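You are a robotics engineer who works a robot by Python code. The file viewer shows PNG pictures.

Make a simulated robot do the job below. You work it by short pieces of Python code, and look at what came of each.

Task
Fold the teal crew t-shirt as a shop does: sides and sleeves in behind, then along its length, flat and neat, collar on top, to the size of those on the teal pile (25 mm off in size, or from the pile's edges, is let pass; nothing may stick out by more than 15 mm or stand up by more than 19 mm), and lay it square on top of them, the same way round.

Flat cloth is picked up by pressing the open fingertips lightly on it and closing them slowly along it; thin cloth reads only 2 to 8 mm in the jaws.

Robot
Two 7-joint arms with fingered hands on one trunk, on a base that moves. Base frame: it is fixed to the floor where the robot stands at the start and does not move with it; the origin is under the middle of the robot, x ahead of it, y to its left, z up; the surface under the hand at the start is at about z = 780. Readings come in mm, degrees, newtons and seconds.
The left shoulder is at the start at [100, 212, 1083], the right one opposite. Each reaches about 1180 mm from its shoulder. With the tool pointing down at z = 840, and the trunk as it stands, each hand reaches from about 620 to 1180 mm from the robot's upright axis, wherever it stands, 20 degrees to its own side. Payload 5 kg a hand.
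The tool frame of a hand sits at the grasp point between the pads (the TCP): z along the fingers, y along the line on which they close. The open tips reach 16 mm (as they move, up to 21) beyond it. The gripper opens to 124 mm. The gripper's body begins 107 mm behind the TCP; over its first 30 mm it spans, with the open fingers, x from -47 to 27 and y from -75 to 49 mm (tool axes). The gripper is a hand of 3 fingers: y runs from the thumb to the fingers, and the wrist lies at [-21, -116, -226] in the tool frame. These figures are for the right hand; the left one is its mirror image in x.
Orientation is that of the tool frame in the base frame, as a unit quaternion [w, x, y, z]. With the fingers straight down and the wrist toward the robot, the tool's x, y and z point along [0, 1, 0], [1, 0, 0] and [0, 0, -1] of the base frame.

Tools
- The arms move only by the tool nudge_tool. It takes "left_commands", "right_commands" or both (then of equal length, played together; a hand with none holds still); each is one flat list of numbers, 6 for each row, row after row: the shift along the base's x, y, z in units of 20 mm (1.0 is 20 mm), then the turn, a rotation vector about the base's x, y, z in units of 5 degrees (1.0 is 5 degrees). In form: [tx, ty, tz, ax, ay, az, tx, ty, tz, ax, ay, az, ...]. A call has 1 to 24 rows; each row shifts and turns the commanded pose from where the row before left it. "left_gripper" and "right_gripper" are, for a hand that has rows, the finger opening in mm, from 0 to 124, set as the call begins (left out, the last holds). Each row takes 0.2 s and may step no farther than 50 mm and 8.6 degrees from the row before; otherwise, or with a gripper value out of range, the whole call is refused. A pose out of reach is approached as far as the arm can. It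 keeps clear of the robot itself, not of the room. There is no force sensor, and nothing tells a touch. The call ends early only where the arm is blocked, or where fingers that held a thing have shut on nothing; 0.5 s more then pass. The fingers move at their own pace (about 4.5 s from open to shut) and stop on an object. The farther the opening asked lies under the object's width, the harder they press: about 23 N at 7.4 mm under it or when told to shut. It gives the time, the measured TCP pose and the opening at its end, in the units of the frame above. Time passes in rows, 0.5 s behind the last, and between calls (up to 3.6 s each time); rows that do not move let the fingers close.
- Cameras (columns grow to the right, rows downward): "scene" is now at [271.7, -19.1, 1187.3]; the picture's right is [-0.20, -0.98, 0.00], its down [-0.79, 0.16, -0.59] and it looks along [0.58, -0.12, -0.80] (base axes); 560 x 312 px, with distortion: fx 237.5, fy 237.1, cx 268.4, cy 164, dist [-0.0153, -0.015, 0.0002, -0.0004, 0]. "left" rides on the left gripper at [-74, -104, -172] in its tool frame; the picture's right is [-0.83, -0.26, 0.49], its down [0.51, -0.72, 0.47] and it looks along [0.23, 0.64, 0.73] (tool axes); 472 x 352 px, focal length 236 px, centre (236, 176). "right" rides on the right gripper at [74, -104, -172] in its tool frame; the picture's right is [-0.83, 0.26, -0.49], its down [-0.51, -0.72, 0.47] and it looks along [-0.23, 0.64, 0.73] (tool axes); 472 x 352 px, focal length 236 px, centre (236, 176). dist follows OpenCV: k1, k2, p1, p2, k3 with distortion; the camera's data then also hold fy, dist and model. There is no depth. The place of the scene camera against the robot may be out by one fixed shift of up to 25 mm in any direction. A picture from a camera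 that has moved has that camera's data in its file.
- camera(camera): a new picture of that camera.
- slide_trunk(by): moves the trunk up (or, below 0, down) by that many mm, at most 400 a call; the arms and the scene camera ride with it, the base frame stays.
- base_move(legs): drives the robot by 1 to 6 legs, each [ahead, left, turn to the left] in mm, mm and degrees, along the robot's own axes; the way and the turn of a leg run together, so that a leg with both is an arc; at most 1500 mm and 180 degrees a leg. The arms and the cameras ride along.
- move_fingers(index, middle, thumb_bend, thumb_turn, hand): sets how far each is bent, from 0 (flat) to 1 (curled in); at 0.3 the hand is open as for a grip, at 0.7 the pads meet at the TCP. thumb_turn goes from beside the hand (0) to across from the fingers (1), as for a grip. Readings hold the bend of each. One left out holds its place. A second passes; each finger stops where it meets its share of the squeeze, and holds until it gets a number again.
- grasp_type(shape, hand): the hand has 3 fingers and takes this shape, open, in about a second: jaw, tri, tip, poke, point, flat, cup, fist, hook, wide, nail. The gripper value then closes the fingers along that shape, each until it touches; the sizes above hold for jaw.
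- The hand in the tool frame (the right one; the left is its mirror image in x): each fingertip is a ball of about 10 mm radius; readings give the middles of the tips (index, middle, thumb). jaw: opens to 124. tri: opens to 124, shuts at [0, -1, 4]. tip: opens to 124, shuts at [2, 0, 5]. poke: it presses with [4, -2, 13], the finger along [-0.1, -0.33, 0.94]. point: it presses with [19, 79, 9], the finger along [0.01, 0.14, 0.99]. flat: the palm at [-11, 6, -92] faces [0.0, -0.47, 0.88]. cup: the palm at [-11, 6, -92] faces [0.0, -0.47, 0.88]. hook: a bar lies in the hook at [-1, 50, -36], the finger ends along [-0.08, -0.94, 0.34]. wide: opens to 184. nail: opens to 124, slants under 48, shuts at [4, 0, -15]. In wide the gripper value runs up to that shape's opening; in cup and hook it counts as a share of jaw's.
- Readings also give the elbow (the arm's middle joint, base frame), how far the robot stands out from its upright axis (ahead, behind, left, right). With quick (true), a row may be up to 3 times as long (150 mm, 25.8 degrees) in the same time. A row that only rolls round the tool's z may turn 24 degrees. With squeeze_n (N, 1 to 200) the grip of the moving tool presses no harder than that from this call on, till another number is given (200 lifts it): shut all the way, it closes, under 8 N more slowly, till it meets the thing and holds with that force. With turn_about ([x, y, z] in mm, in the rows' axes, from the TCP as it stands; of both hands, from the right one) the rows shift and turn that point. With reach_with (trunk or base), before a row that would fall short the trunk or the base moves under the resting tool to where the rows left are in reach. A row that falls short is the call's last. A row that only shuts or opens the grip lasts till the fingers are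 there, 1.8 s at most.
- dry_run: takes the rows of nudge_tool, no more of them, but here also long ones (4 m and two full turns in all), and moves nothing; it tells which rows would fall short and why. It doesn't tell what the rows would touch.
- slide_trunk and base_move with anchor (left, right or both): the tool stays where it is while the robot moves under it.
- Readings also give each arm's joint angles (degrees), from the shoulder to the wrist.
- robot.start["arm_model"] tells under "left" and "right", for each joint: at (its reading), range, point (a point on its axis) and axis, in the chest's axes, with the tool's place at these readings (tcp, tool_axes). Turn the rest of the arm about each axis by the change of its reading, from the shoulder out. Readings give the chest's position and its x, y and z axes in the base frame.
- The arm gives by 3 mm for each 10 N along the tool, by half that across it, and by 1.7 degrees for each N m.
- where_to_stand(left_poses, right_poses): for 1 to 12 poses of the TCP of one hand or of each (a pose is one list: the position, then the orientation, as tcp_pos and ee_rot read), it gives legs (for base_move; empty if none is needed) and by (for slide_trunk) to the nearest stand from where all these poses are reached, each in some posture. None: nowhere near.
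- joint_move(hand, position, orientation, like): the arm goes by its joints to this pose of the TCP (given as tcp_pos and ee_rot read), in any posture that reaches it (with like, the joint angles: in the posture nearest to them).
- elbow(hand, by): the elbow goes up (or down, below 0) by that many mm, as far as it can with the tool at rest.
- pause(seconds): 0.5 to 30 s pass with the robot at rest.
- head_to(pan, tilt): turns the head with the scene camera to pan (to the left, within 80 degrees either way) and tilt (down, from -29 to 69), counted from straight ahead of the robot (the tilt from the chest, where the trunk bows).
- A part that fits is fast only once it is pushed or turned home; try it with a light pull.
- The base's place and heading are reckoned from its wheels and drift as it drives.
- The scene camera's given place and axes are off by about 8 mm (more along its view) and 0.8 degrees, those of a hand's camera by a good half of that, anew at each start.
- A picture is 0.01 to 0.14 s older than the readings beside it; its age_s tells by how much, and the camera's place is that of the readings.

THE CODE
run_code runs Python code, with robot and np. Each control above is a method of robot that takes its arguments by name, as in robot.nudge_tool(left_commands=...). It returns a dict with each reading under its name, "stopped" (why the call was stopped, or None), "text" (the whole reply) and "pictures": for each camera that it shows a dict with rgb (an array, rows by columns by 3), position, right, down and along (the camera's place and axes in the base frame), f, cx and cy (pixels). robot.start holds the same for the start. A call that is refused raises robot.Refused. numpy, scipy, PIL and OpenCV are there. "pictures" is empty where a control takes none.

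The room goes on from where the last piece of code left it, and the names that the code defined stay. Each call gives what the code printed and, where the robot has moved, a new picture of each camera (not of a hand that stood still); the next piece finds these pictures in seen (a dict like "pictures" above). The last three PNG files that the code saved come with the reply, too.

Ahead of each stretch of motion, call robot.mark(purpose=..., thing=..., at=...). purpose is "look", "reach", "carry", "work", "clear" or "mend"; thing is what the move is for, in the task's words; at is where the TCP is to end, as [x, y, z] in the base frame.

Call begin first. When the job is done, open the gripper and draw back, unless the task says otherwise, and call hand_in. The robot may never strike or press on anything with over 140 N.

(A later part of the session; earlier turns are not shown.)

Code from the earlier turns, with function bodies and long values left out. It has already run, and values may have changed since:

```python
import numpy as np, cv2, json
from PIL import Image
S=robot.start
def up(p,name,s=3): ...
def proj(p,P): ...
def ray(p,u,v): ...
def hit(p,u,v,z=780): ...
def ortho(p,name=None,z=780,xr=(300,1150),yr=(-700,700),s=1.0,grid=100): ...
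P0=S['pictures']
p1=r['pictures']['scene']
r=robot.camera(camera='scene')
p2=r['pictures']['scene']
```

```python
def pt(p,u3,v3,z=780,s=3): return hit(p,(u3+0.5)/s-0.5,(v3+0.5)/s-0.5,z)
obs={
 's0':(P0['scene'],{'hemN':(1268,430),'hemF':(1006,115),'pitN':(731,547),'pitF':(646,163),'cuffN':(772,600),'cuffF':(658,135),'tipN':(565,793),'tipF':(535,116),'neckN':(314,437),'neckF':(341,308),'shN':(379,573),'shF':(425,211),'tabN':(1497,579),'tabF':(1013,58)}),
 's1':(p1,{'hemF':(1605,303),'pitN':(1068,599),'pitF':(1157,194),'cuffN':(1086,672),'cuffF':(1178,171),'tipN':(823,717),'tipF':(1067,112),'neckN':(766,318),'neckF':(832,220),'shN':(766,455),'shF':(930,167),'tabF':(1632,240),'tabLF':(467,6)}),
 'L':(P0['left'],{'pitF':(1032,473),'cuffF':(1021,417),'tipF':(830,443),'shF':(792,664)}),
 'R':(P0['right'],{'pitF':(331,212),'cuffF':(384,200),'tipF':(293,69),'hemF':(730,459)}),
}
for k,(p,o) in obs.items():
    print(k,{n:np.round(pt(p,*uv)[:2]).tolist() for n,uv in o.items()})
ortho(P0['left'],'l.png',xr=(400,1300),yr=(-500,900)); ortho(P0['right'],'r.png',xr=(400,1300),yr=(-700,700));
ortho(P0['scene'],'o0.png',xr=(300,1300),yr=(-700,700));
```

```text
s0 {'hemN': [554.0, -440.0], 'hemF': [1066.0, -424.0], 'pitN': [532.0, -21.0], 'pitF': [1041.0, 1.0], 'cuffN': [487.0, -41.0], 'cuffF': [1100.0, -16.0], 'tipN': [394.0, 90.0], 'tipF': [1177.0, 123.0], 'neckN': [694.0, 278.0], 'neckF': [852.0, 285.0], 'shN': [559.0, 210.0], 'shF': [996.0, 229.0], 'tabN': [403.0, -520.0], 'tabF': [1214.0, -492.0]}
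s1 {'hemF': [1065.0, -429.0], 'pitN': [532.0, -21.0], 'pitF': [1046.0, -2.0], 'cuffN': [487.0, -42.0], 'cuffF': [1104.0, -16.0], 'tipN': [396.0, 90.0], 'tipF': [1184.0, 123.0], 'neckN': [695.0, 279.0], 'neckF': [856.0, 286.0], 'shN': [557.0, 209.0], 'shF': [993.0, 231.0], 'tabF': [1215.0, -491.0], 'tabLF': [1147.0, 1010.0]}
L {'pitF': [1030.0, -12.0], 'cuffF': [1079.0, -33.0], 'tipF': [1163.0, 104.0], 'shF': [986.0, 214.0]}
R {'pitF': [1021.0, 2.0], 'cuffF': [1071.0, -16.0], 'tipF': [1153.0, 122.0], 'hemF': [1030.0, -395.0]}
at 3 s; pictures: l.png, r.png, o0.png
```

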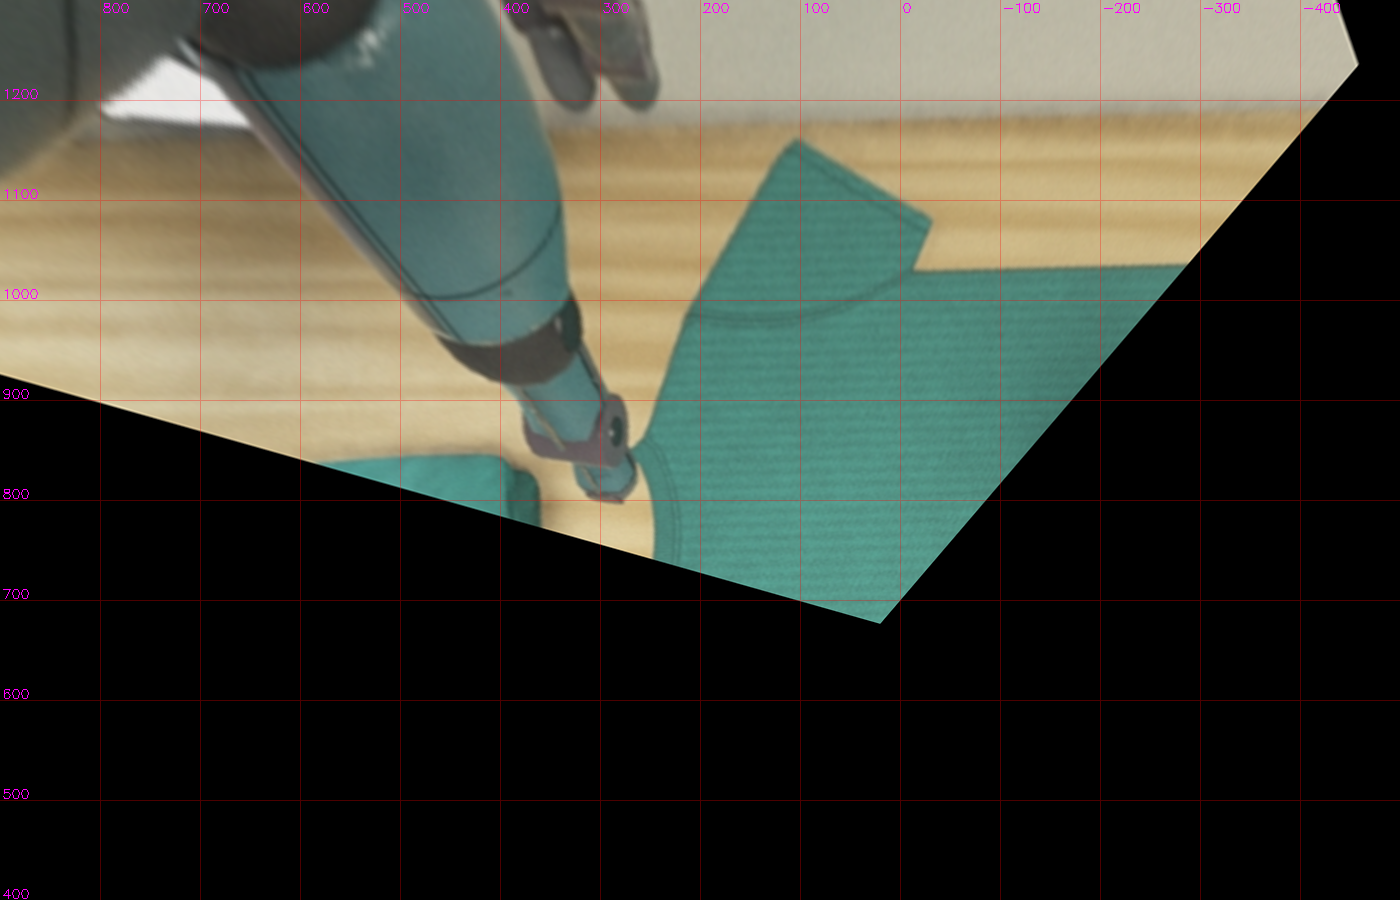

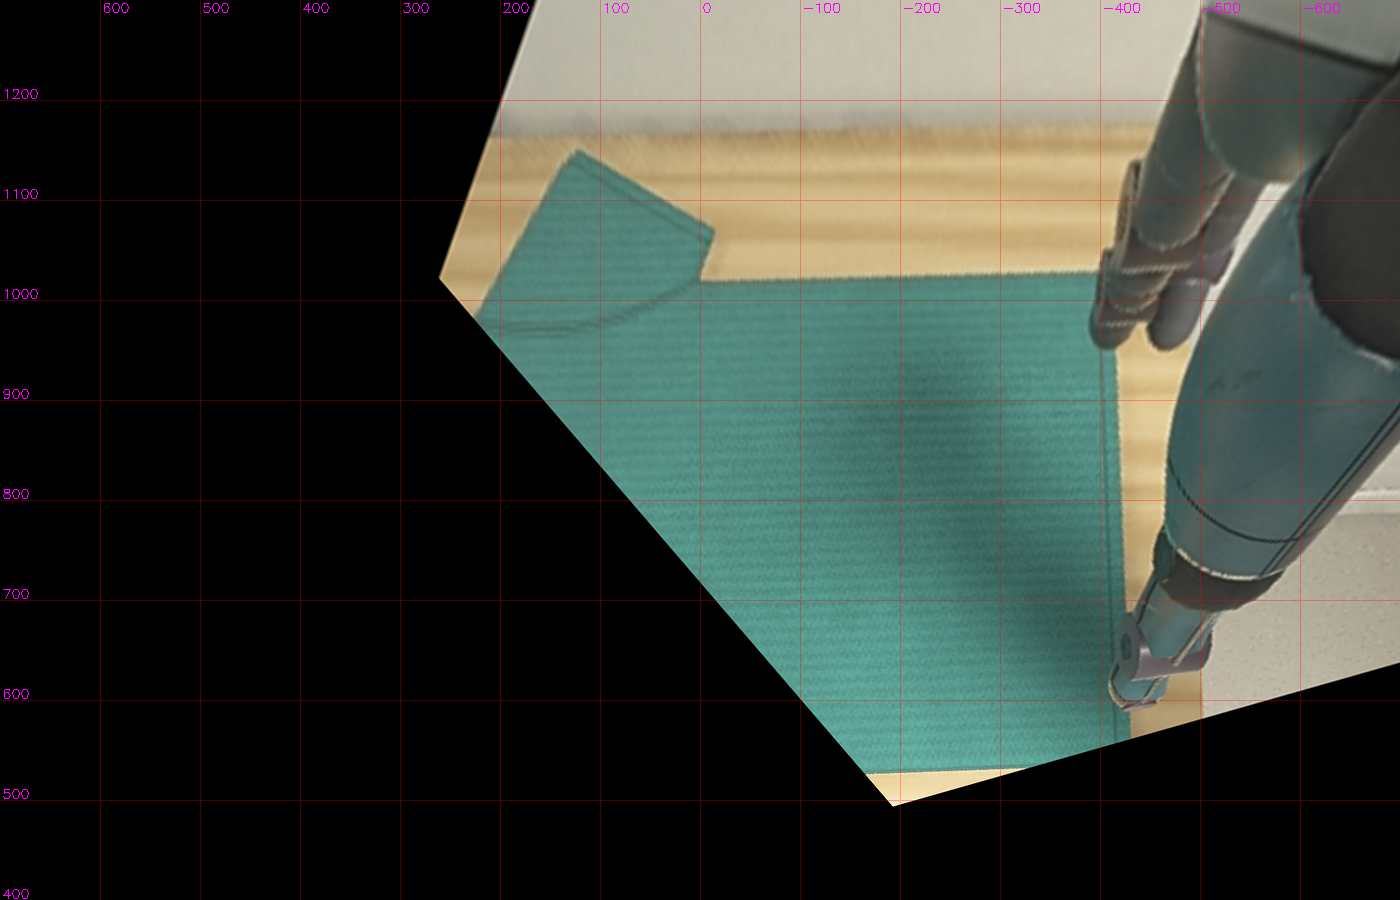

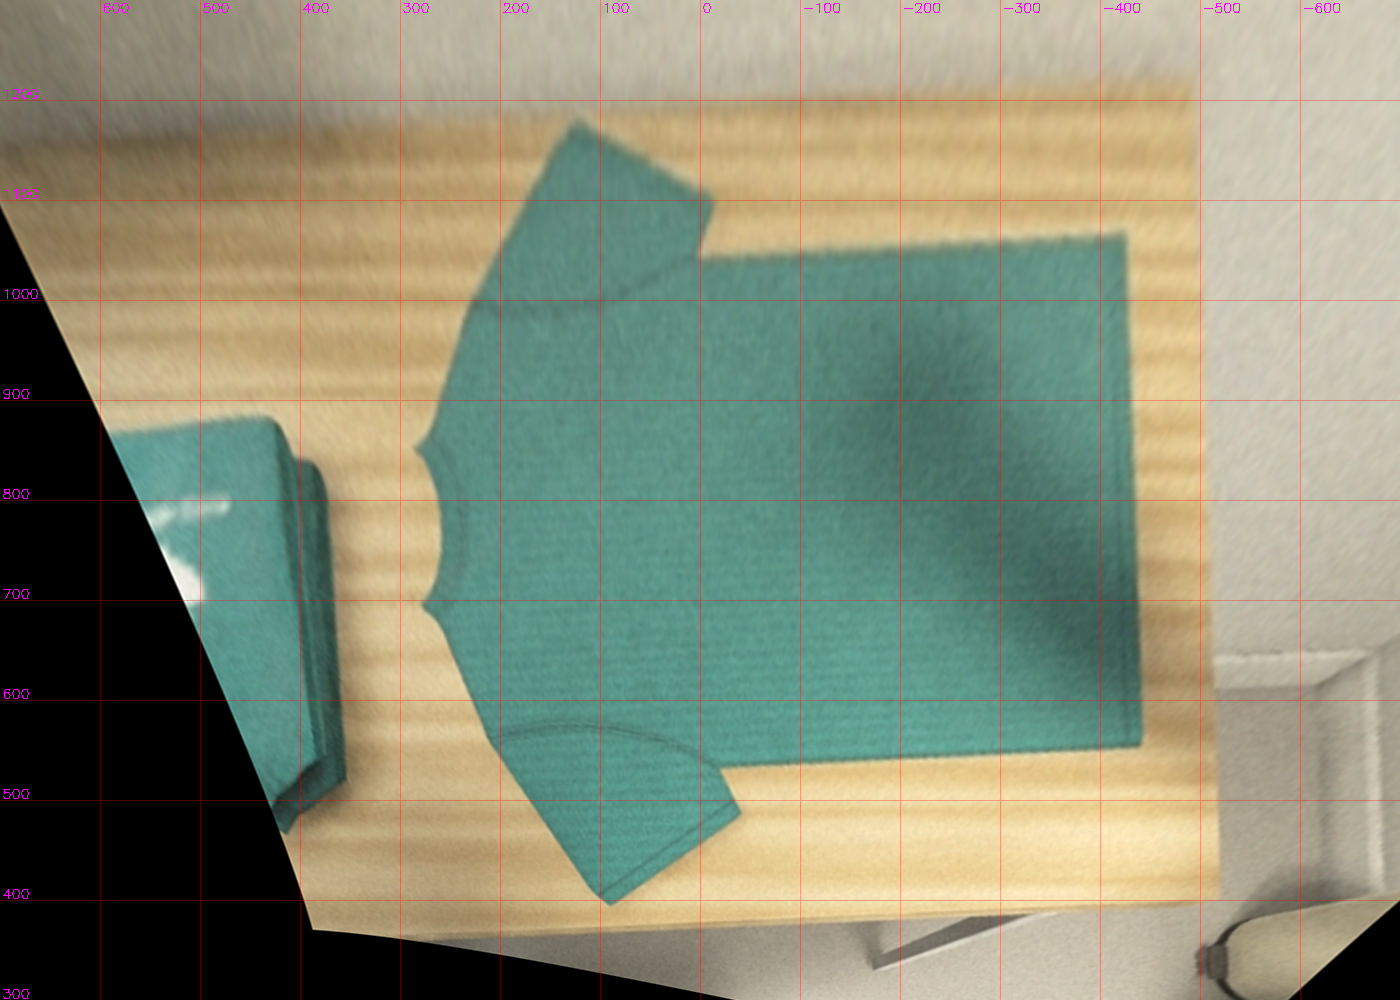

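```python
from scipy.optimize import least_squares
from scipy.spatial.transform import Rotation as Rot
from scipy.ndimage import map_coordinates, gaussian_filter
def tealness(rgb):
    f=rgb.astype(float); return (f[...,1]-f[...,0])
def edgepts(p,a,b,n=14,trim=0.12,w=3.5,ch=None):
    # a,b pixel ends (3x scale coordinates)
    a=(np.array(a,float)+.5)/3-.5; b=(np.array(b,float)+.5)/3-.5
    f=p['rgb'].astype(float)
    T=gaussian_filter(f[...,0] if ch is None else ch(f),0.5)
    d=(b-a)/np.linalg.norm(b-a); nn=np.array([-d[1],d[0]]); out=[]
    for t in np.linspace(trim,1-trim,n):
        c=a+(b-a)*t; ss=np.linspace(-w,w,57)
        prof=np.mean([map_coordinates(T,[(c[1]+k*d[1]+ss*nn[1]),(c[0]+k*d[0]+ss*nn[0])],order=1,mode='nearest') for k in(-1,0,1)],0)
        lo,hi=prof[:6].mean(),prof[-6:].mean(); mid=(lo+hi)/2
        i=np.where((prof[:-1]-mid)*(prof[1:]-mid)<=0)[0]
        if len(i)==0: continue
        i=i[np.argmin(abs(i-28))]; s=ss[i]+(mid-prof[i])/(prof[i+1]-prof[i]+1e-9)*(ss[1]-ss[0])
        out.append(c+s*nn)
    return np.array(out)
E=[]
def addE(cam,p,n1,n2,a,b,n=8,ch=None): E.append((cam,p,n1,n2,edgepts(p,a,b,n,ch=ch)))
pairs=[('hemN','hemF'),('hemN','pitN'),('hemF','pitF'),('pitN','cuffN'),('pitF','cuffF'),('cuffN','tipN'),('cuffF','tipF'),('tipN','shN'),('tipF','shF')]
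for k,(p,o) in obs.items():
    for a,b in pairs:
        if a in o and b in o: addE(k[0],p,a,b,o[a],o[b],3 if 'pit' in a and 'cuff' in b else 8)
addE('s',p1,'hemN','pitN',(1068,599),(1675,797))
addE('L',P0['left'],'hemF','pitF',(1032,473),(1414,247))
addE('R',P0['right'],'hemN','pitN',(2,944),(365,1054))
addE('R',P0['right'],'hemN','hemF',(724,545),(605,880))
addE('R',P0['right'],'tipF','shF',(293,69),(3,45))
addE('R',P0['right'],'tabF','tabN',(745,905),(700,1052),4,ch=lambda f:f[...,2])
addE('s',P0['scene'],'tabF','tabN',(1013,58),(1497,579),8,ch=lambda f:f[...,0]-f[...,2])
addE('s',P0['scene'],'tabF','tabLF',(1013,58),(600,115),6,ch=lambda f:f[...,0]-f[...,2])
addE('s',p1,'tabF','tabLF',(1632,240),(1180,133),6,ch=lambda f:f[...,0]-f[...,2])
addE('s',p1,'tabF','tabLF',(1000,95),(467,4),6,ch=lambda f:f[...,0]-f[...,2])
addE('L',P0['left'],'tabF','tabLF',(1414,45),(620,570),8,ch=lambda f:f[...,0]-f[...,2])
addE('R',P0['right'],'tabF','tabLF',(208,3),(800,402),8,ch=lambda f:f[...,0]-f[...,2])
def corr(p,dp,dr,frame='base'):
    q=dict(p); M=np.stack([p['right'],p['down'],p['along']],1)
    M2=M@Rot.from_rotvec(np.radians(dr)).as_matrix()
    q['right'],q['down'],q['along']=M2.T
    q['position']=p['position']+(np.array(dp) if frame=='base' else M@np.array(dp)); return q
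names=['hem','pit','cuff','tip','sh','neck']
def model(x):
    cx,cy,th=x[:3]; th=np.radians(th); A=np.array([-np.sin(th),np.cos(th)]); B=np.array([np.cos(th),np.sin(th)])
    ab=np.r_[0,x[3:14]].reshape(6,2); K={}
    for n,(a,b) in zip(names,ab):
        K[n+'N']=np.array([cx,cy])+a*A-b*B; K[n+'F']=np.array([cx,cy])+a*A+b*B
    tx,ty,tt,tw,tl=x[14:19]; tt=np.radians(tt); A=np.array([-np.sin(tt),np.cos(tt)]); B=np.array([np.cos(tt),np.sin(tt)])
    K['tabN']=np.array([tx,ty]); K['tabF']=K['tabN']+tw*B; K['tabLF']=K['tabF']+tl*A
    return K
def cams(x,c,p):
    if c=='s':
        q=corr(p,x[20:23],[0,0,0]); return corr(q,x[23:26],x[26:29],'cam')
    i=29 if c=='L' else 35
    return corr(p,x[i:i+3],x[i+3:i+6],'cam')
def qR(q): return Rot.from_quat([q[1],q[2],q[3],q[0]]).as_matrix()
def tipw(r,h,i): return np.array(r[h+'_tcp_pos'])+qR(r[h+'_ee_rot'])@np.array(r[h+'_fingertips'][i])
def res(x):
    K=model(x); z=x[19]; R=[]
    for c,p,n1,n2,pts in E:
        q=cams(x,c,p); ts=np.linspace(-0.05,1.05,45)[:,None]
        L=proj(q,np.c_[K[n1]+(K[n2]-K[n1])*ts,np.full(45,z)])
        for u in pts:
            i=np.argmin(np.linalg.norm((L[:-1]+L[1:])/2-u,axis=1)); d=L[i+1]-L[i]; d/=np.linalg.norm(d)+1e-9
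            R.append((d[0]*(u-L[i])[1]-d[1]*(u-L[i])[0])/0.5)
    for k,(p,o) in obs.items():
        q=cams(x,k[0],p)
        for n,uv in o.items():
            if (k,n)==('R','hemF'): continue
            R+=list((proj(q,np.r_[K[n],z])[0]-((np.array(uv)+.5)/3-.5))/1.0)
    q=cams(x,'s',p2)
    R+=list((proj(q,tipw(S,'left',2))[0]-((np.array([1165,257])+.5)/3-.5))/1.8)
    R+=list((proj(q,tipw(S,'left',0))[0]-((np.array([1230,213])+.5)/3-.5))/1.8)
    R+=list((proj(cams(x,'s',P0['scene']),tipw(S,'right',2))[0]-((np.array([1329,17])+.5)/3-.5))/2.5)
    R+=[(z-781)/3]+list(x[20:23]/12)+list(x[23:26]/[4,4,7])+list(x[26:29]/0.5)
    for i in(29,35): R+=list(x[i:i+3]/3.5)+list(x[i+3:i+6]/0.4)
    return np.array(R)
x0=np.r_[800,-430,2,255,420,255,400,305,530,390,640,218,712,80, 403,-520,2,800,1500, 781,np.zeros(21)]
sol=least_squares(res,x0,loss='soft_l1',f_scale=2); X=sol.x
np.set_printoptions(suppress=True,precision=1,linewidth=160)
print(sol.cost,len(sol.fun)); print(X[:14],X[14:20]); print(X[20:29],X[29:35],X[35:]); print(np.sqrt(np.diag(np.linalg.inv(sol.jac.T@sol.jac))))
print({k:v.round().tolist() for k,v in model(X).items()}); print(sol.fun[-28:])
```

```text
140.08870429829173 328
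[ 783.5 -429.4    1.8  245.8  412.5  247.6  391.2  295.   527.9  381.4  636.6  213.3  696.4   77.1] [ 391.6 -517.3    2.   786.9 1458.8  785.6]
[-3.1 -5.2  0.7  0.9 -1.1  1.6 -0.5  0.2  0.4] [-0.2 -0.9  0.8 -0.9  0.3  0. ] [ 5.3  1.4  0.4 -0.1  0.4 -0.2]
[ 3.6  3.7  0.3  2.1  3.3  2.   3.1  2.4  4.1  3.1  5.   2.1  5.5  2.   3.5  4.5  0.3  6.6 13.   3.   3.3  3.4  4.8  0.8  3.   3.9  0.1  0.2  0.2  2.9  3.
  2.7  0.3  0.3  0.2  2.9  2.6  2.4  0.2  0.2  0.2]
{'hemN': [538.0, -437.0], 'hemF': [1029.0, -421.0], 'pitN': [523.0, -25.0], 'pitF': [1018.0, -9.0], 'cuffN': [476.0, -48.0], 'cuffF': [1066.0, -29.0], 'tipN': [385.0, 86.0], 'tipF': [1148.0, 110.0], 'shN': [550.0, 200.0], 'shF': [976.0, 214.0], 'neckN': [684.0, 264.0], 'neckF': [838.0, 269.0], 'tabN': [392.0, -517.0], 'tabF': [1178.0, -490.0], 'tabLF': [1127.0, 968.0]}
[ 0.5 -0.7  0.7 -0.1  0.4 -0.4  1.5 -0.3 -0.4  0.1  0.2 -0.3  0.2 -1.1  0.4  0.8 -0.1 -0.3  0.2 -2.2  0.8  0.   1.5  0.4  0.1 -0.1  1.1 -0.5]
at 3 s; pictures: none, as the robot has not moved
```

```python
i=0
for c,p,n1,n2,pts in E:
    print(c,n1,n2,sol.fun[i:i+len(pts)]); i+=len(pts)
def crop(p,box,name,s=8):
    im=Image.fromarray(p['rgb']).crop(box); im=im.resize((im.width*s,im.height*s),Image.BICUBIC); im.save(name)
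crop(p1,(80,30,260,160),'a.png'); crop(p2,(150,120,320,240),'b.png'); crop(P0['left'],(130,292,260,352),'c.png')
```

```text
s hemN hemF [1.9 1.7 1.3 1.3 1.2 1.1 1.  0.5]
s hemN pitN [-0.1 -0.2 -0.1 -0.2  0.  -0.2 -0.3 -0.4]
s hemF pitF [ 0.3 -0.3 -0.1 -0.1 -0.4 -0.3 -0.5 -0.5]
s pitN cuffN [ 0.3 -0.4 -0.8]
s pitF cuffF [-2.2 -0.8 -0.8]
s cuffN tipN [ 0.1  0.3  0.1  0.1 -0.1  0.1  0.2  0. ]
s cuffF tipF [1.3 0.6 0.4 0.4 1.  0.7 0.4 0.1]
s tipN shN [ 0.6 -0.2 -0.5 -0.4 -0.7 -0.4 -0.3 -0. ]
s tipF shF [ 0.6  0.7  0.7  0.3 -0.   0.2 -0.3 -1. ]
s hemF pitF [ 0.4  0.1  0.2 -0.1 -0.3 -0.2  0.  -0.3]
s pitN cuffN [-0.3 -0.8 -1.3]
s pitF cuffF [-2.3 -1.2 -1.2]
s cuffN tipN [0.3 0.2 0.5 0.2 0.1 0.2 0.3 0.2]
s cuffF tipF [1.8 1.  0.8 0.9 1.6 1.1 0.8 0.5]
s tipN shN [ 0.7 -0.1 -0.6 -0.4 -0.5 -0.5 -0.4 -0.1]
s tipF shF [ 0.9  1.2  0.8  0.9  0.3  0.4  0.2 -0.4]
L pitF cuffF [-0.7 -0.3 -0.4]
L cuffF tipF [ 0.5  0.2 -0.1 -0.2 -0.3 -0.1 -0.3 -0.2]
L tipF shF [-0.1  0.   0.1  0.  -0.  -0.3 -0.6 -0.8]
R hemF pitF [-0.4 -0.4 -0.6 -0.6 -0.8 -0.8 -0.7 -0.9]
R pitF cuffF [-0.6  0.  -0.1]
R cuffF tipF [ 0.4  0.2 -0.1 -0.4 -0.1  0.1 -0.2 -0.2]
s hemN pitN [-0.3 -0.4 -0.6 -0.3 -0.5 -0.5 -0.7 -0.5]
L hemF pitF [-0.3 -0.4 -0.3 -0.3 -0.2 -0.2 -0.2 -0.1]
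R hemN pitN [ 0.2  0.2  0.1  0.1  0.  -0.  -0.  -0.1]
R hemN hemF [  0.    0.3   0.3   0.   -0.8  -2.  -10.7  -9.5]
R tipF shF [ 1.   0.8  0.5  0.   0.  -0.  -1.  -0.9]
R tabF tabN [-10.2  -3.5  -1.1  -0.4]
s tabF tabN [0.6 0.9 1.2 1.  1.3 1.6 1.3 1.1]
s tabF tabLF [-0.2 -0.6 -1.2 -1.6 -2.6 -3.3]
s tabF tabLF [-0.2 -0.7 -0.8 -1.  -0.4 -0.3]
s tabF tabLF [-0.5 -0.4 -1.  -1.  -0.9 -0.6]
L tabF tabLF [-0.   0.2  0.4  0.4  0.7  0.9  1.2  1. ]
R tabF tabLF [ 1.1  0.8  0.7  0.4  0.4  0.3 -0.2 -0.4]
at 3 s; pictures: a.png, b.png, c.png
```

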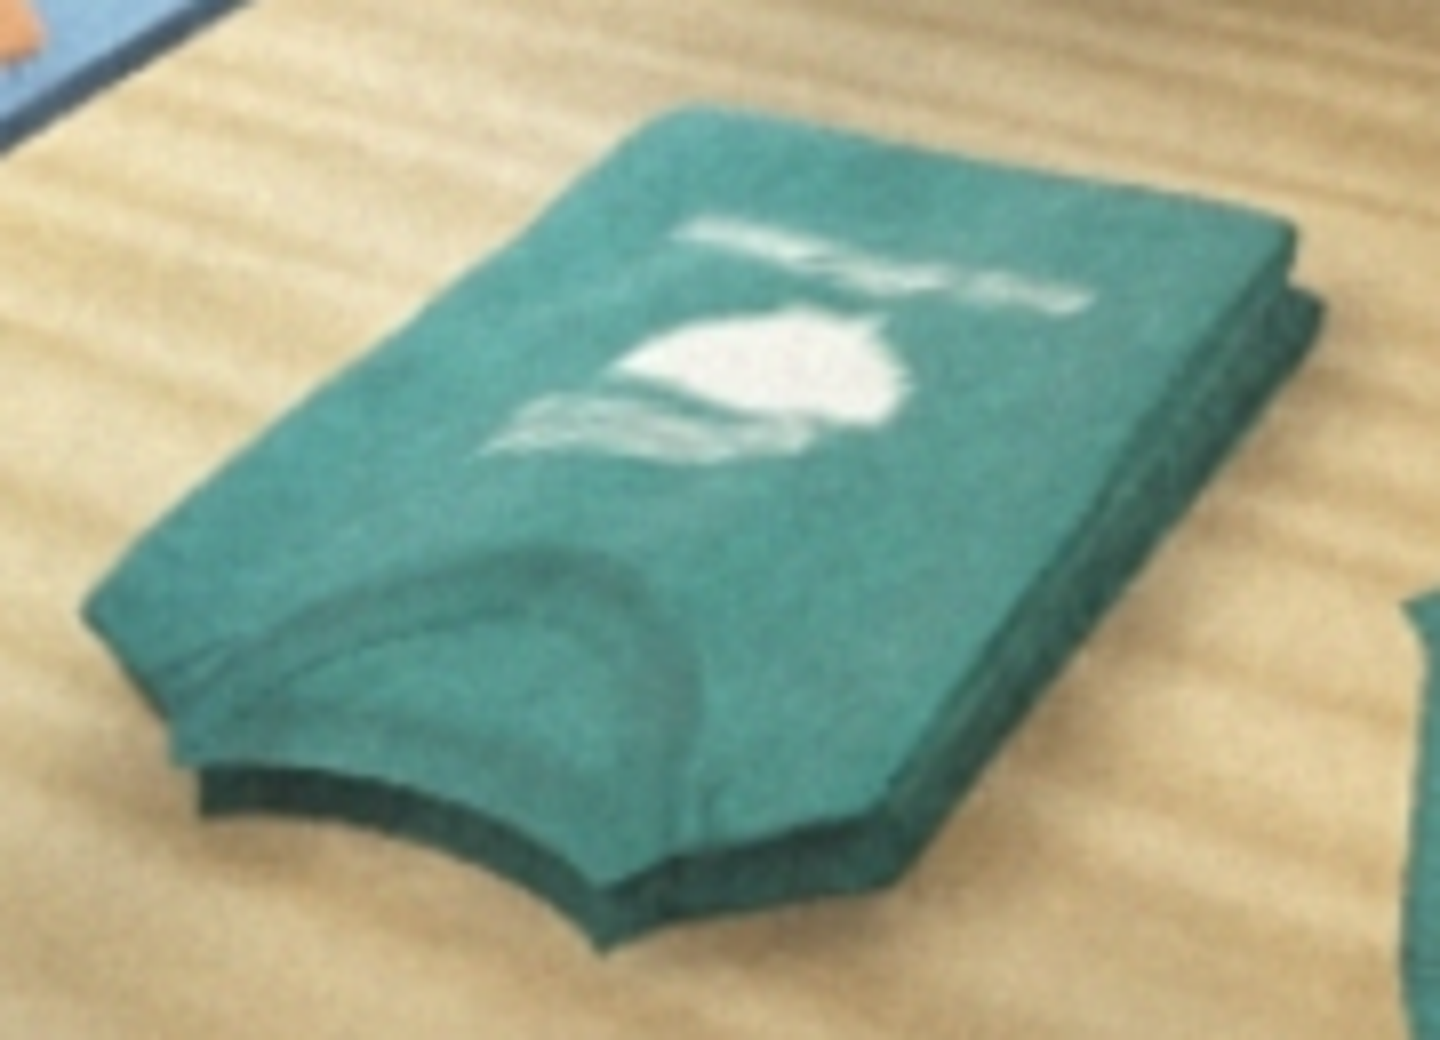

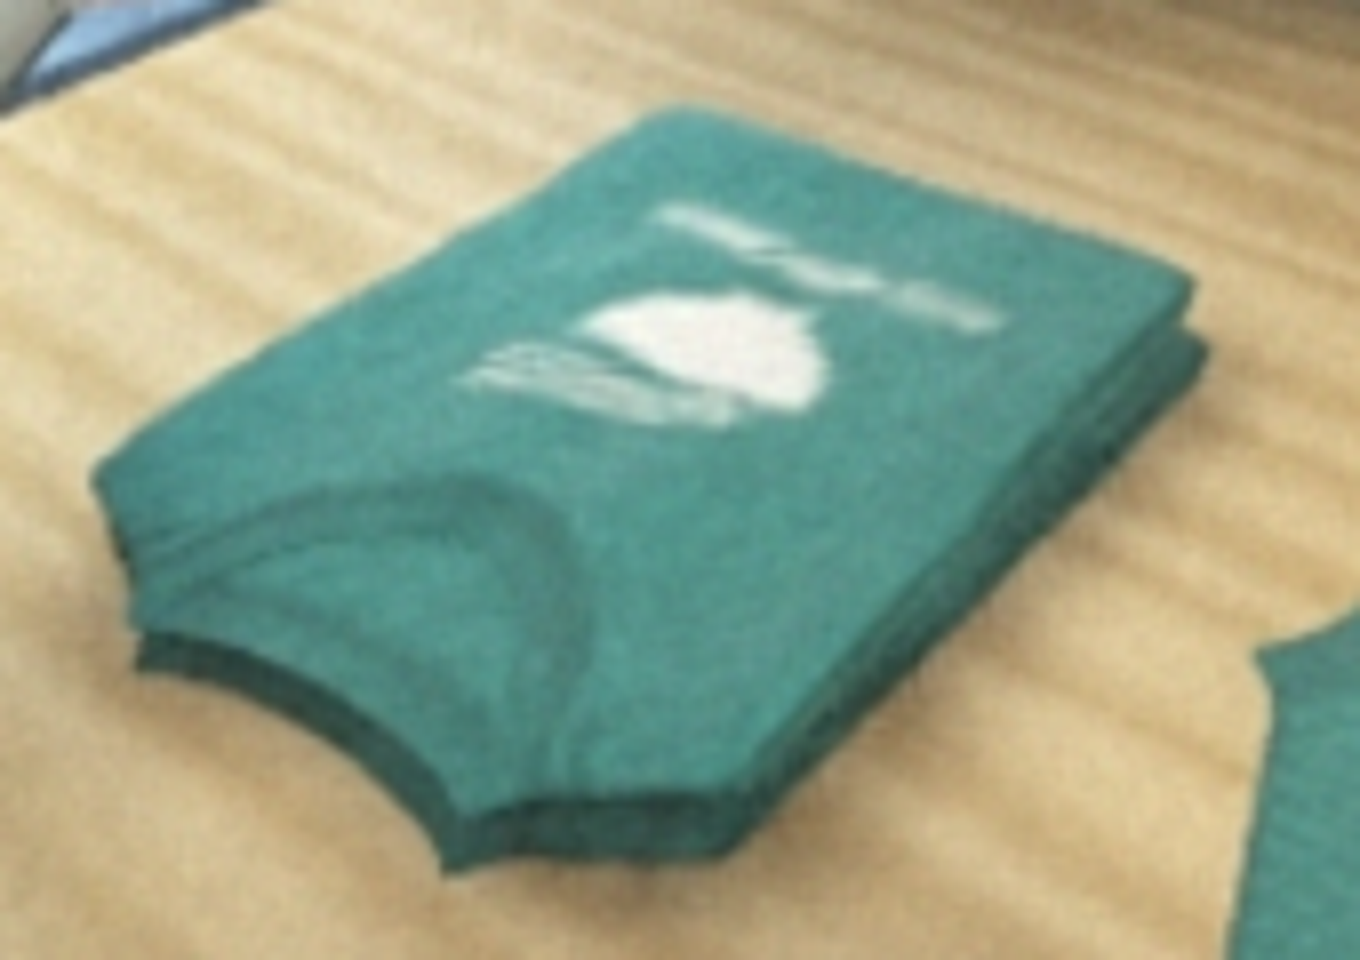

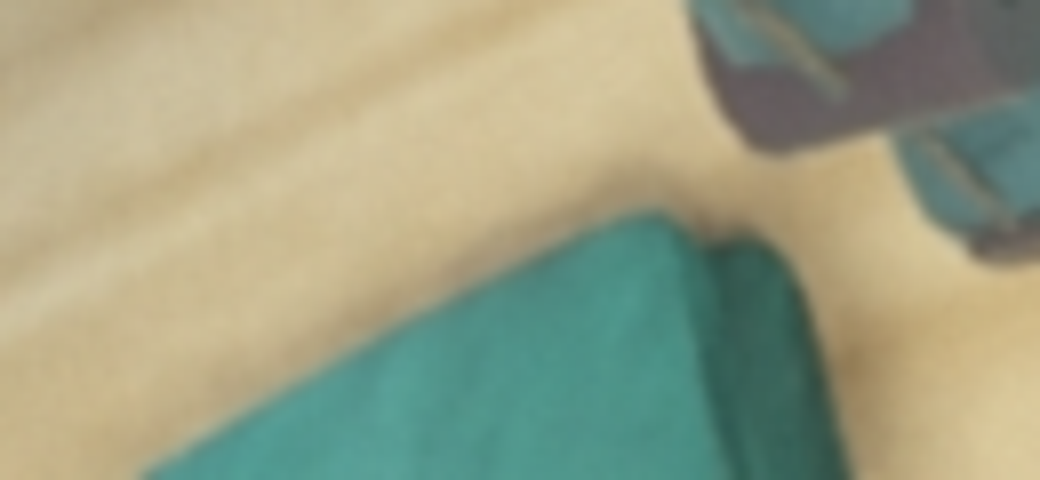

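```python
for j,e in enumerate(E):
    if e[0]=='R' and e[2:4]==('hemN','hemF'): E[j]=e[:4]+(e[4][:4],)
    if e[0]=='R' and e[2:4]==('tabF','tabN'): E[j]=e[:4]+(e[4][2:],)
E=[e for e in E if not (e[0]=='s' and e[2:4]==('tabF','tabLF'))]
sol=least_squares(res,X,loss='soft_l1',f_scale=2); X=sol.x
print(sol.cost,len(sol.fun)); print(X[:14],X[14:20]); print(X[20:29],X[29:35],X[35:])
K=model(X); print({k:v.round().tolist() for k,v in K.items()})
def C(p,c='s'): return cams(X,c,p)
def cp(box,u,v,s=8): return (box[0]+(u+.5)/s-.5, box[1]+(v+.5)/s-.5)
def tri(rs):
    A=np.zeros((3,3)); b=np.zeros(3)
    for p,uv in rs:
        d=ray(p,*uv); M=np.eye(3)-np.outer(d,d); A+=M; b+=M@p['position']
    P=np.linalg.solve(A,b); return P,[np.round(proj(p,P)[0]-uv,1).tolist() for p,uv in rs]
b1=(80,30); b3=(130,292)
print('top far right corner',tri([(C(p1),cp(b1,1295,225)),(C(P0['left'],'L'),cp(b3,660,212))]))
print('low far right corner',tri([(C(p1),cp(b1,1325,303)),(C(P0['left'],'L'),cp(b3,775,245))]))
for z in (785,795,805,815,825):
    pts={n:hit(C(p1),*cp(b1,*uv),z)[:2] for n,uv in dict(nL=(172,765),nR=(600,888),sL=(80,610),sR=(885,805),fL=(680,95),fR=(1300,222),lnL=(198,817),lnR=(600,955),lsR=(900,880),lfR=(1328,303)).items()}
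    print(z,{k:v.round().tolist() for k,v in pts.items()},'neck',np.linalg.norm(pts['nL']-pts['nR']).round(),np.linalg.norm(pts['lnL']-pts['lnR']).round())
ortho(C(p1),'a.png',z=815,xr=(400,900),yr=(280,740),s=2.4,grid=50)
ortho(C(p2),'b.png',z=815,xr=(400,900),yr=(280,740),s=2.4,grid=50)
ortho(C(P0['left'],'L'),'c.png',z=815,xr=(700,900),yr=(280,740),s=2.4,grid=50);
```

```text
60.1939923353796 304
[ 786.7 -433.     1.8  247.1  415.3  248.7  393.8  296.3  531.2  383.2  640.5  213.9  700.6   77.4] [ 392.3 -518.5    1.9  793.  1466.4  784. ]
[-2.6 -5.6  1.8  1.2 -1.7  2.5 -0.6  0.2  0.5] [-0.1  0.3  0.5 -0.5  0.2 -0.1] [ 4.3  0.9  0.7 -0.   0.8 -0.1]
{'hemN': [540.0, -441.0], 'hemF': [1034.0, -425.0], 'pitN': [525.0, -26.0], 'pitF': [1022.0, -10.0], 'cuffN': [478.0, -49.0], 'cuffF': [1071.0, -30.0], 'tipN': [387.0, 86.0], 'tipF': [1153.0, 110.0], 'shN': [553.0, 200.0], 'shF': [980.0, 214.0], 'neckN': [687.0, 265.0], 'neckF': [842.0, 270.0], 'tabN': [392.0, -518.0], 'tabF': [1185.0, -492.0], 'tabLF': [1135.0, 974.0]}
top far right corner (array([829.8, 378.1, 810.7]), [[0.1, 0.1], [-0.2, 0.1]])
low far right corner (array([816.7, 360.1, 791.2]), [[0.3, 0.2], [-0.4, 0.2]])
785 {'nL': [469.0, 572.0], 'nR': [483.0, 418.0], 'sL': [509.0, 657.0], 'sR': [544.0, 363.0], 'fL': [854.0, 692.0], 'fR': [871.0, 401.0], 'lnL': [456.0, 547.0], 'lnR': [464.0, 402.0], 'lsR': [521.0, 342.0], 'lfR': [826.0, 365.0]} neck 154.0 146.0
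795 {'nL': [464.0, 558.0], 'nR': [478.0, 409.0], 'sL': [503.0, 642.0], 'sR': [537.0, 355.0], 'fL': [839.0, 675.0], 'fR': [856.0, 392.0], 'lnL': [452.0, 534.0], 'lnR': [459.0, 393.0], 'lsR': [515.0, 334.0], 'lfR': [812.0, 357.0]} neck 150.0 142.0
805 {'nL': [459.0, 545.0], 'nR': [473.0, 399.0], 'sL': [497.0, 626.0], 'sR': [530.0, 347.0], 'fL': [825.0, 659.0], 'fR': [841.0, 383.0], 'lnL': [447.0, 522.0], 'lnR': [454.0, 384.0], 'lsR': [508.0, 327.0], 'lfR': [798.0, 349.0]} neck 146.0 138.0
815 {'nL': [454.0, 532.0], 'nR': [467.0, 390.0], 'sL': [491.0, 611.0], 'sR': [523.0, 339.0], 'fL': [810.0, 643.0], 'fR': [826.0, 374.0], 'lnL': [442.0, 509.0], 'lnR': [449.0, 374.0], 'lsR': [502.0, 319.0], 'lfR': [784.0, 341.0]} neck 142.0 135.0
825 {'nL': [449.0, 518.0], 'nR': [462.0, 380.0], 'sL': [485.0, 595.0], 'sR': [516.0, 331.0], 'fL': [796.0, 626.0], 'fR': [811.0, 365.0], 'lnL': [437.0, 496.0], 'lnR': [444.0, 365.0], 'lsR': [496.0, 312.0], 'lfR': [770.0, 332.0]} neck 139.0 131.0
at 3 s; pictures: a.png, b.png, c.png
```

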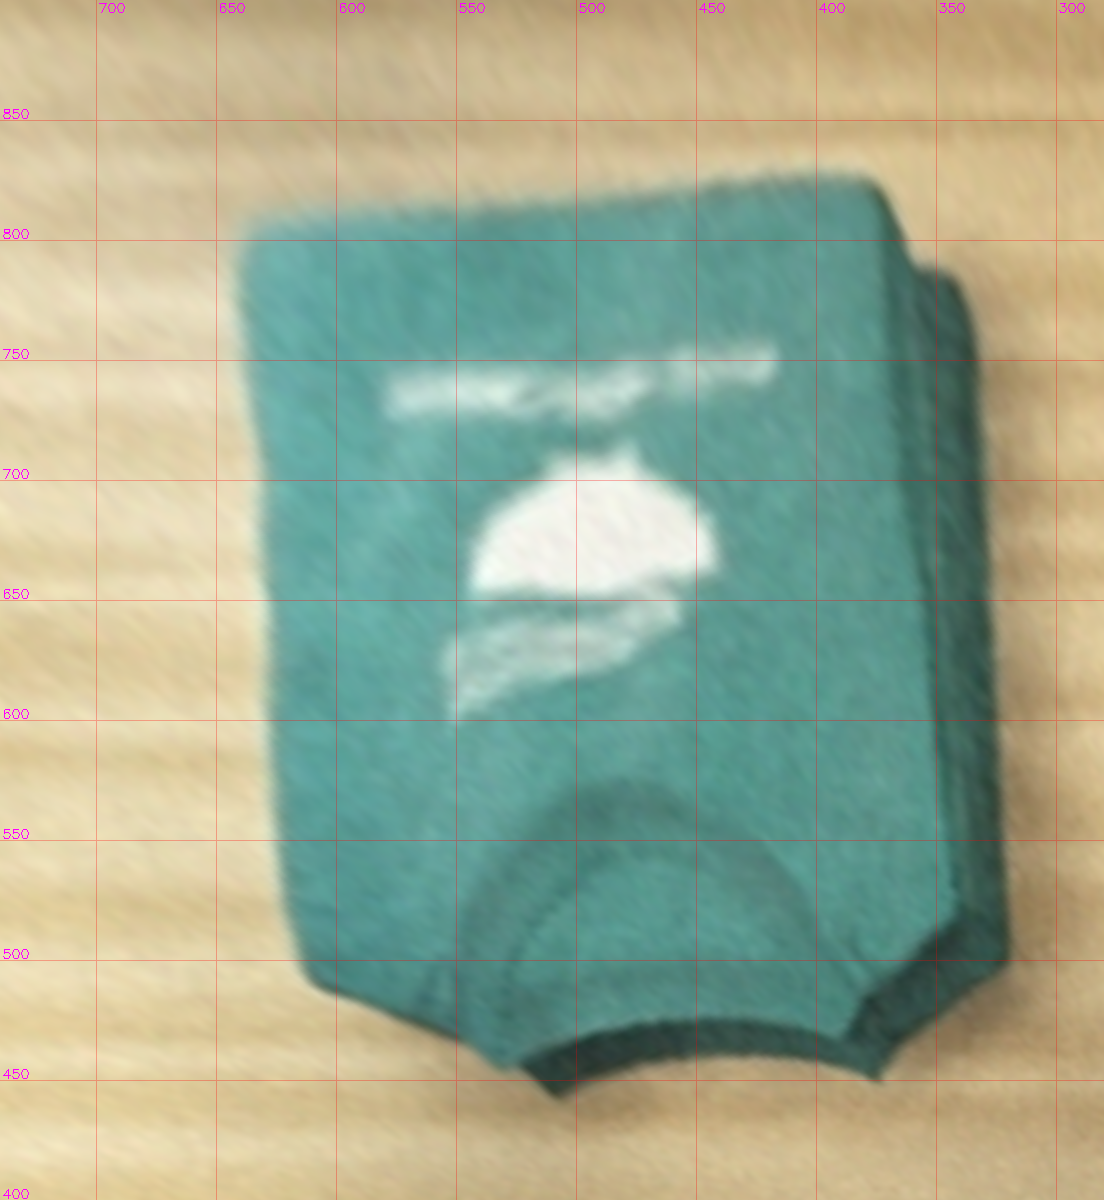

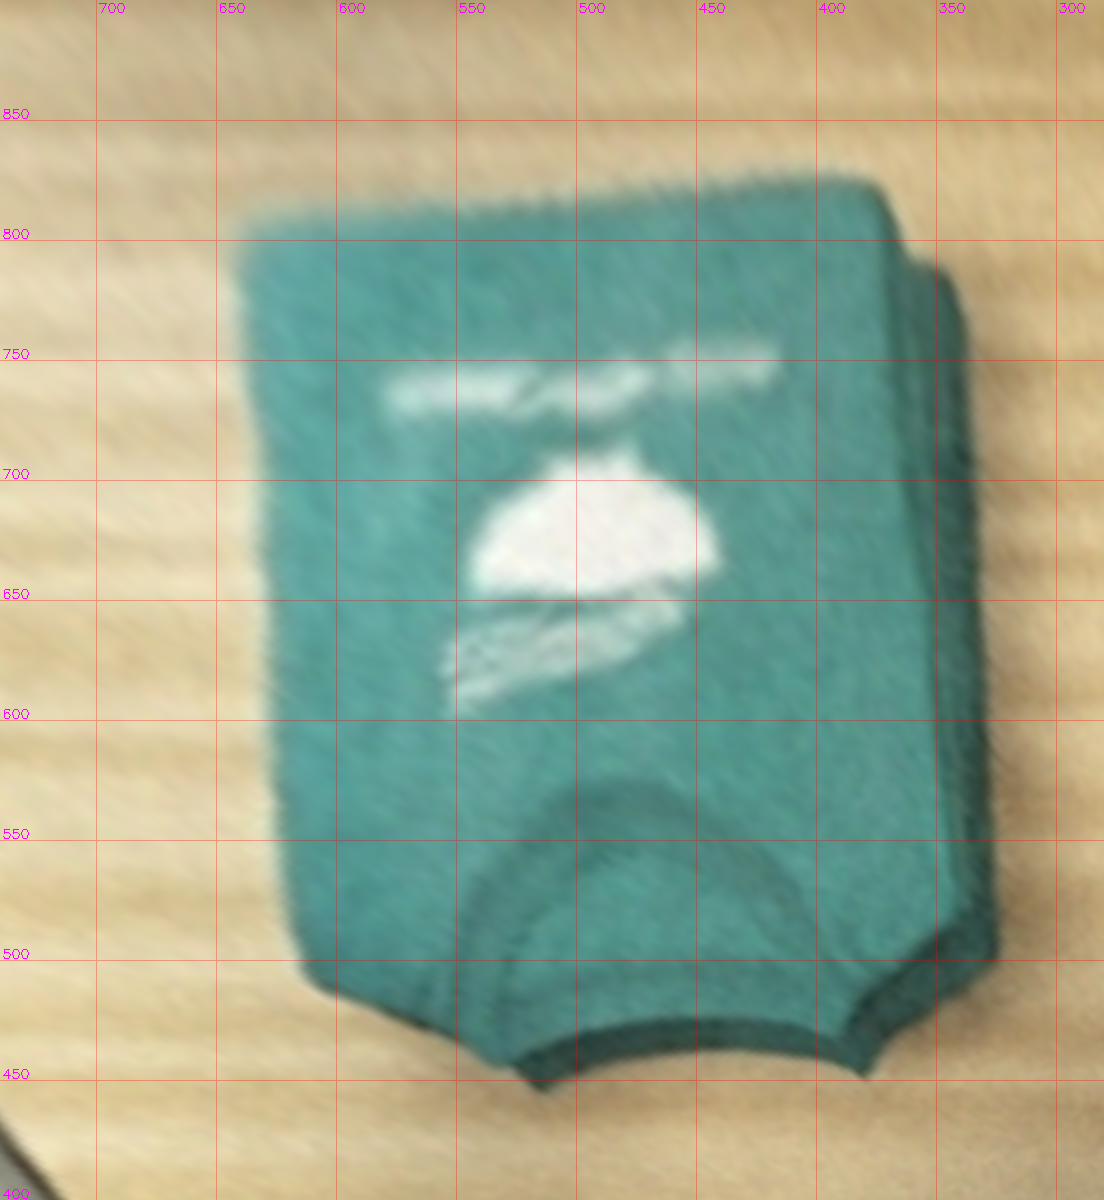

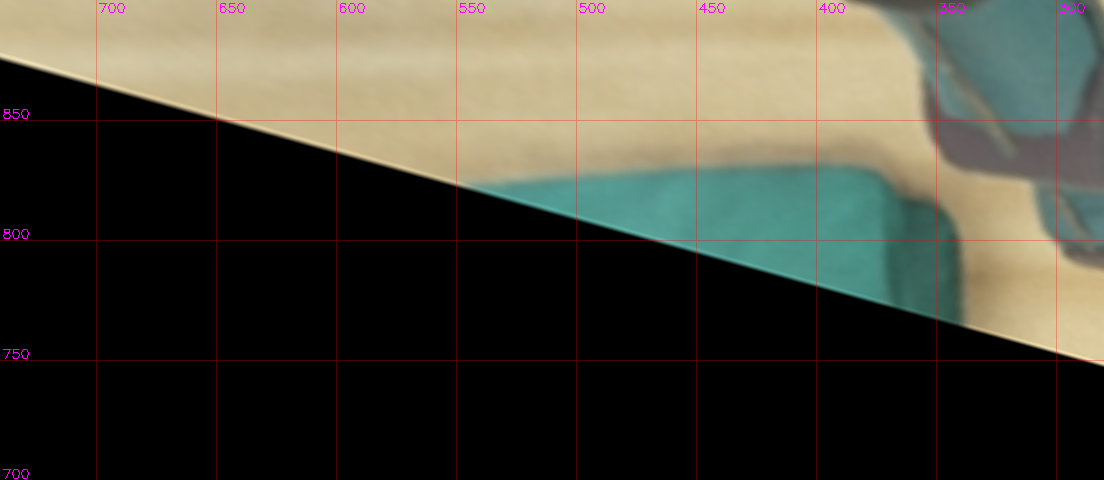

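```python
c0=C(P0['scene'])
print('wall foot',pt(c0,1310,366,0),pt(c0,1412,349,0),'side wall',pt(c0,1600,520,0))
print('roll',pt(c0,1560,680,0),pt(c0,1560,680,150),'shelf',pt(c0,1565,850,0),pt(c0,1565,850,400),'leg',pt(c0,1068,808,0), 'legL',pt(C(p1),395,678,0))
AM=S['arm_model']
def fk(h,q):
    m=AM[h]; R=np.eye(3); t=np.zeros(3); pts=[]; axs=[]
    for i in range(7):
        a=np.array(m['axis'][i]); a/=np.linalg.norm(a); p=np.array(m['point'][i])
        pts.append(R@p+t); axs.append(R@a)
        Ri=Rot.from_rotvec(a*np.radians(q[i]-m['at'][i])).as_matrix()
        t=t+R@(p-Ri@p); R=R@Ri
    return R@np.array(m['tcp'])+t, R@np.array(m['tool_axes']).T, np.array(pts), np.array(axs)
CH0=(np.array(S['chest position']),np.array(S['chest axes']).T)
def Rz(d): return Rot.from_euler('z',d,degrees=True).as_matrix()
def chest(bx=0,by=0,bh=0,ch=CH0): return Rz(bh)@ch[0]+[bx,by,0], Rz(bh)@ch[1]
RD=np.array([[0,1,0],[1,0,0],[0,0,-1.]]).T
def ori(yaw=0,pitch=0,roll=0):
    # pitch>0: fingers lean toward the finger side (+tool y)
    return Rz(yaw)@Rot.from_euler('y',-pitch,degrees=True).as_matrix()@Rot.from_euler('x',roll,degrees=True).as_matrix()@RD
def ik(h,P,R,ch,q0=None,it=80):
    cpos,cR=ch; Pl=cR.T@(np.array(P,float)-cpos); Rl=cR.T@R
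    rg=np.array(AM[h]['range']); q=np.array(AM[h]['at'] if q0 is None else q0,float)
    mid=rg.mean(1); half=(rg[:,1]-rg[:,0])/2
    for k in range(it):
        p,Rm,pts,axs=fk(h,q)
        e=np.r_[(Pl-p)/300,Rot.from_matrix(Rl@Rm.T).as_rotvec()]
        J=np.r_[np.cross(axs,p-pts).T/300,axs.T]
        u=(q-mid)/half
        W=np.diag(1/(1+30*u**16))
        Jp=W@J.T@np.linalg.inv(J@W@J.T+1e-4*np.eye(6))
        dq=Jp@e+(np.eye(7)-np.linalg.pinv(J)@J)@(-0.15*u**7)
        n=np.abs(dq).max(); dq*=min(1,0.25/(n+1e-9))
        q=np.clip(q+np.degrees(dq),rg[:,0]+2,rg[:,1]-2)
        if np.linalg.norm(e)<1e-3 and k>12: break
    p,Rm,pts,_=fk(h,q)
    return q,np.linalg.norm(Pl-p),np.degrees(Rot.from_matrix(Rl@Rm.T).magnitude()),(cR@pts.T).T+cpos
th=np.radians(X[2]); A_=np.array([-np.sin(th),np.cos(th),0]); B_=np.array([np.cos(th),np.sin(th),0]); O_=np.array([X[0],X[1],0])
def sh(a,b,z): return O_+a*A_+b*B_+[0,0,z]
def chk(h,seq,ch,q=None):
    for P,R in seq:
        q,ep,er,pts=ik(h,P,R,ch,q); print(h,np.round(P),'err %.0f %.0f'%(ep,er),np.round(q),'elb',pts[3].round())
    return q
print('far')
chk('left',[(sh(520,335,800),ori(2)),(sh(520,140,1000),ori(2,15)),(sh(520,-60,810),ori(2,25))],chest())
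chk('right',[(sh(25,215,800),ori(2)),(sh(25,140,880),ori(2,15)),(sh(25,60,810),ori(2,25))],chest())
for bx in (0,-100,-200):
  print('near',bx)
  chk('left',[(sh(520,-335,800),ori(2)),(sh(520,-140,1000),ori(2,-10)),(sh(520,60,810),ori(2,-20))],chest(bx))
  chk('right',[(sh(25,-215,800),ori(2)),(sh(25,-140,880),ori(2,-10)),(sh(25,-60,810),ori(2,-20))],chest(bx))
```

```text
wall foot [ 1225. -1462.     0.] [ 1226.2 -1758.6     0. ] side wall [  691.9 -1819.5     0. ]
roll [  421.  -1440.1     0. ] [  402.1 -1261.6   150. ] shelf [  178.3 -1229.4     0. ] [ 209.8 -824.4  400. ] leg [ 429.5 -476.9    0. ] legL [386.5 881.    0. ]
far
left [1105.   97.  800.] err 0 0 [115.  10. -65.  37.  48. -61.  29.] elb [ 571.  260. 1006.]
left [ 910.   91. 1000.] err 0 0 [117.  34. -64.  98.  40. -84.  57.] elb [ 511.  453. 1031.]
left [710.  85. 810.] err 0 0 [ 98.  46. -76. 132.   9. -89.  81.] elb [419. 530. 918.]
right [1001. -401.  800.] err 0 0 [ 113.   45.  -73.   64. -113.   57. -161.] elb [ 454. -526. 1010.]
right [ 926. -404.  880.] err 0 0 [ 108.   60.  -66.   92. -126.   52. -146.] elb [ 356. -611. 1012.]
right [ 846. -406.  810.] err 0 0 [  90.   71.  -60.  108. -149.   41. -125.] elb [ 261. -653.  984.]
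near 0
left [436.  76. 800.] err 140 17 [ 129.   45. -106.  142.   44.  -99.  115.] elb [ 462.  527. 1092.]
left [ 630.   82. 1000.] err 0 0 [142.  45. -85. 124.  81. -92.  80.] elb [ 448.  527. 1181.]
left [830.  89. 810.] err 0 0 [125.  34. -91.  89.  75. -79.  59.] elb [ 516.  450. 1075.]
right [ 571. -415.  800.] err 0 0 [  74.   96.  -50.  134. -123.   51. -129.] elb [ 102. -690. 1118.]
right [ 646. -412.  880.] err 0 0 [  87.   78.  -41.  120. -107.   81. -144.] elb [ 211. -675. 1026.]
right [ 726. -410.  810.] err 0 0 [  97.   65.  -54.  102. -109.   86. -150.] elb [ 307. -634.  988.]
near -100
left [436.  76. 800.] err 28 3 [124.  46. -98. 142.  45. -93. 102.] elb [ 355.  534. 1065.]
left [ 630.   82. 1000.] err 0 0 [139.  41. -85. 110.  78. -90.  70.] elb [ 375.  499. 1167.]
left [830.  89. 810.] err 0 0 [124.  25. -89.  67.  76. -77.  46.] elb [ 448.  381. 1067.]
right [ 571. -415.  800.] err 0 0 [  80.   81.  -47.  121. -121.   61. -138.] elb [  84. -681. 1029.]
right [ 646. -412.  880.] err 0 0 [ 100.   68.  -52.  105. -110.   82. -149.] elb [ 196. -643. 1010.]
right [ 726. -410.  810.] err 0 0 [ 110.   56.  -68.   84. -107.   82. -156.] elb [ 284. -591. 1012.]
near -200
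left [436.  76. 800.] err 0 0 [109.  45. -79. 132.  43. -94.  83.] elb [245. 528. 979.]
left [ 630.   82. 1000.] err 0 0 [130.  34. -76.  93.  71. -92.  58.] elb [ 314.  452. 1118.]
left [830.  89. 810.] err 0 0 [122.   8. -78.  32.  71. -77.  25.] elb [ 377.  247. 1052.]
right [ 571. -415.  800.] err 0 0 [  90.   70.  -52.  107. -121.   65. -146.] elb [  68. -650.  984.]
right [ 646. -412.  880.] err 0 0 [ 111.   58.  -63.   88. -110.   79. -155.] elb [ 172. -602. 1026.]
right [ 726. -410.  810.] err 0 0 [ 120.   45.  -80.   62. -101.   76. -165.] elb [ 262. -524. 1046.]
at 3 s; pictures: none, as the robot has not moved
```

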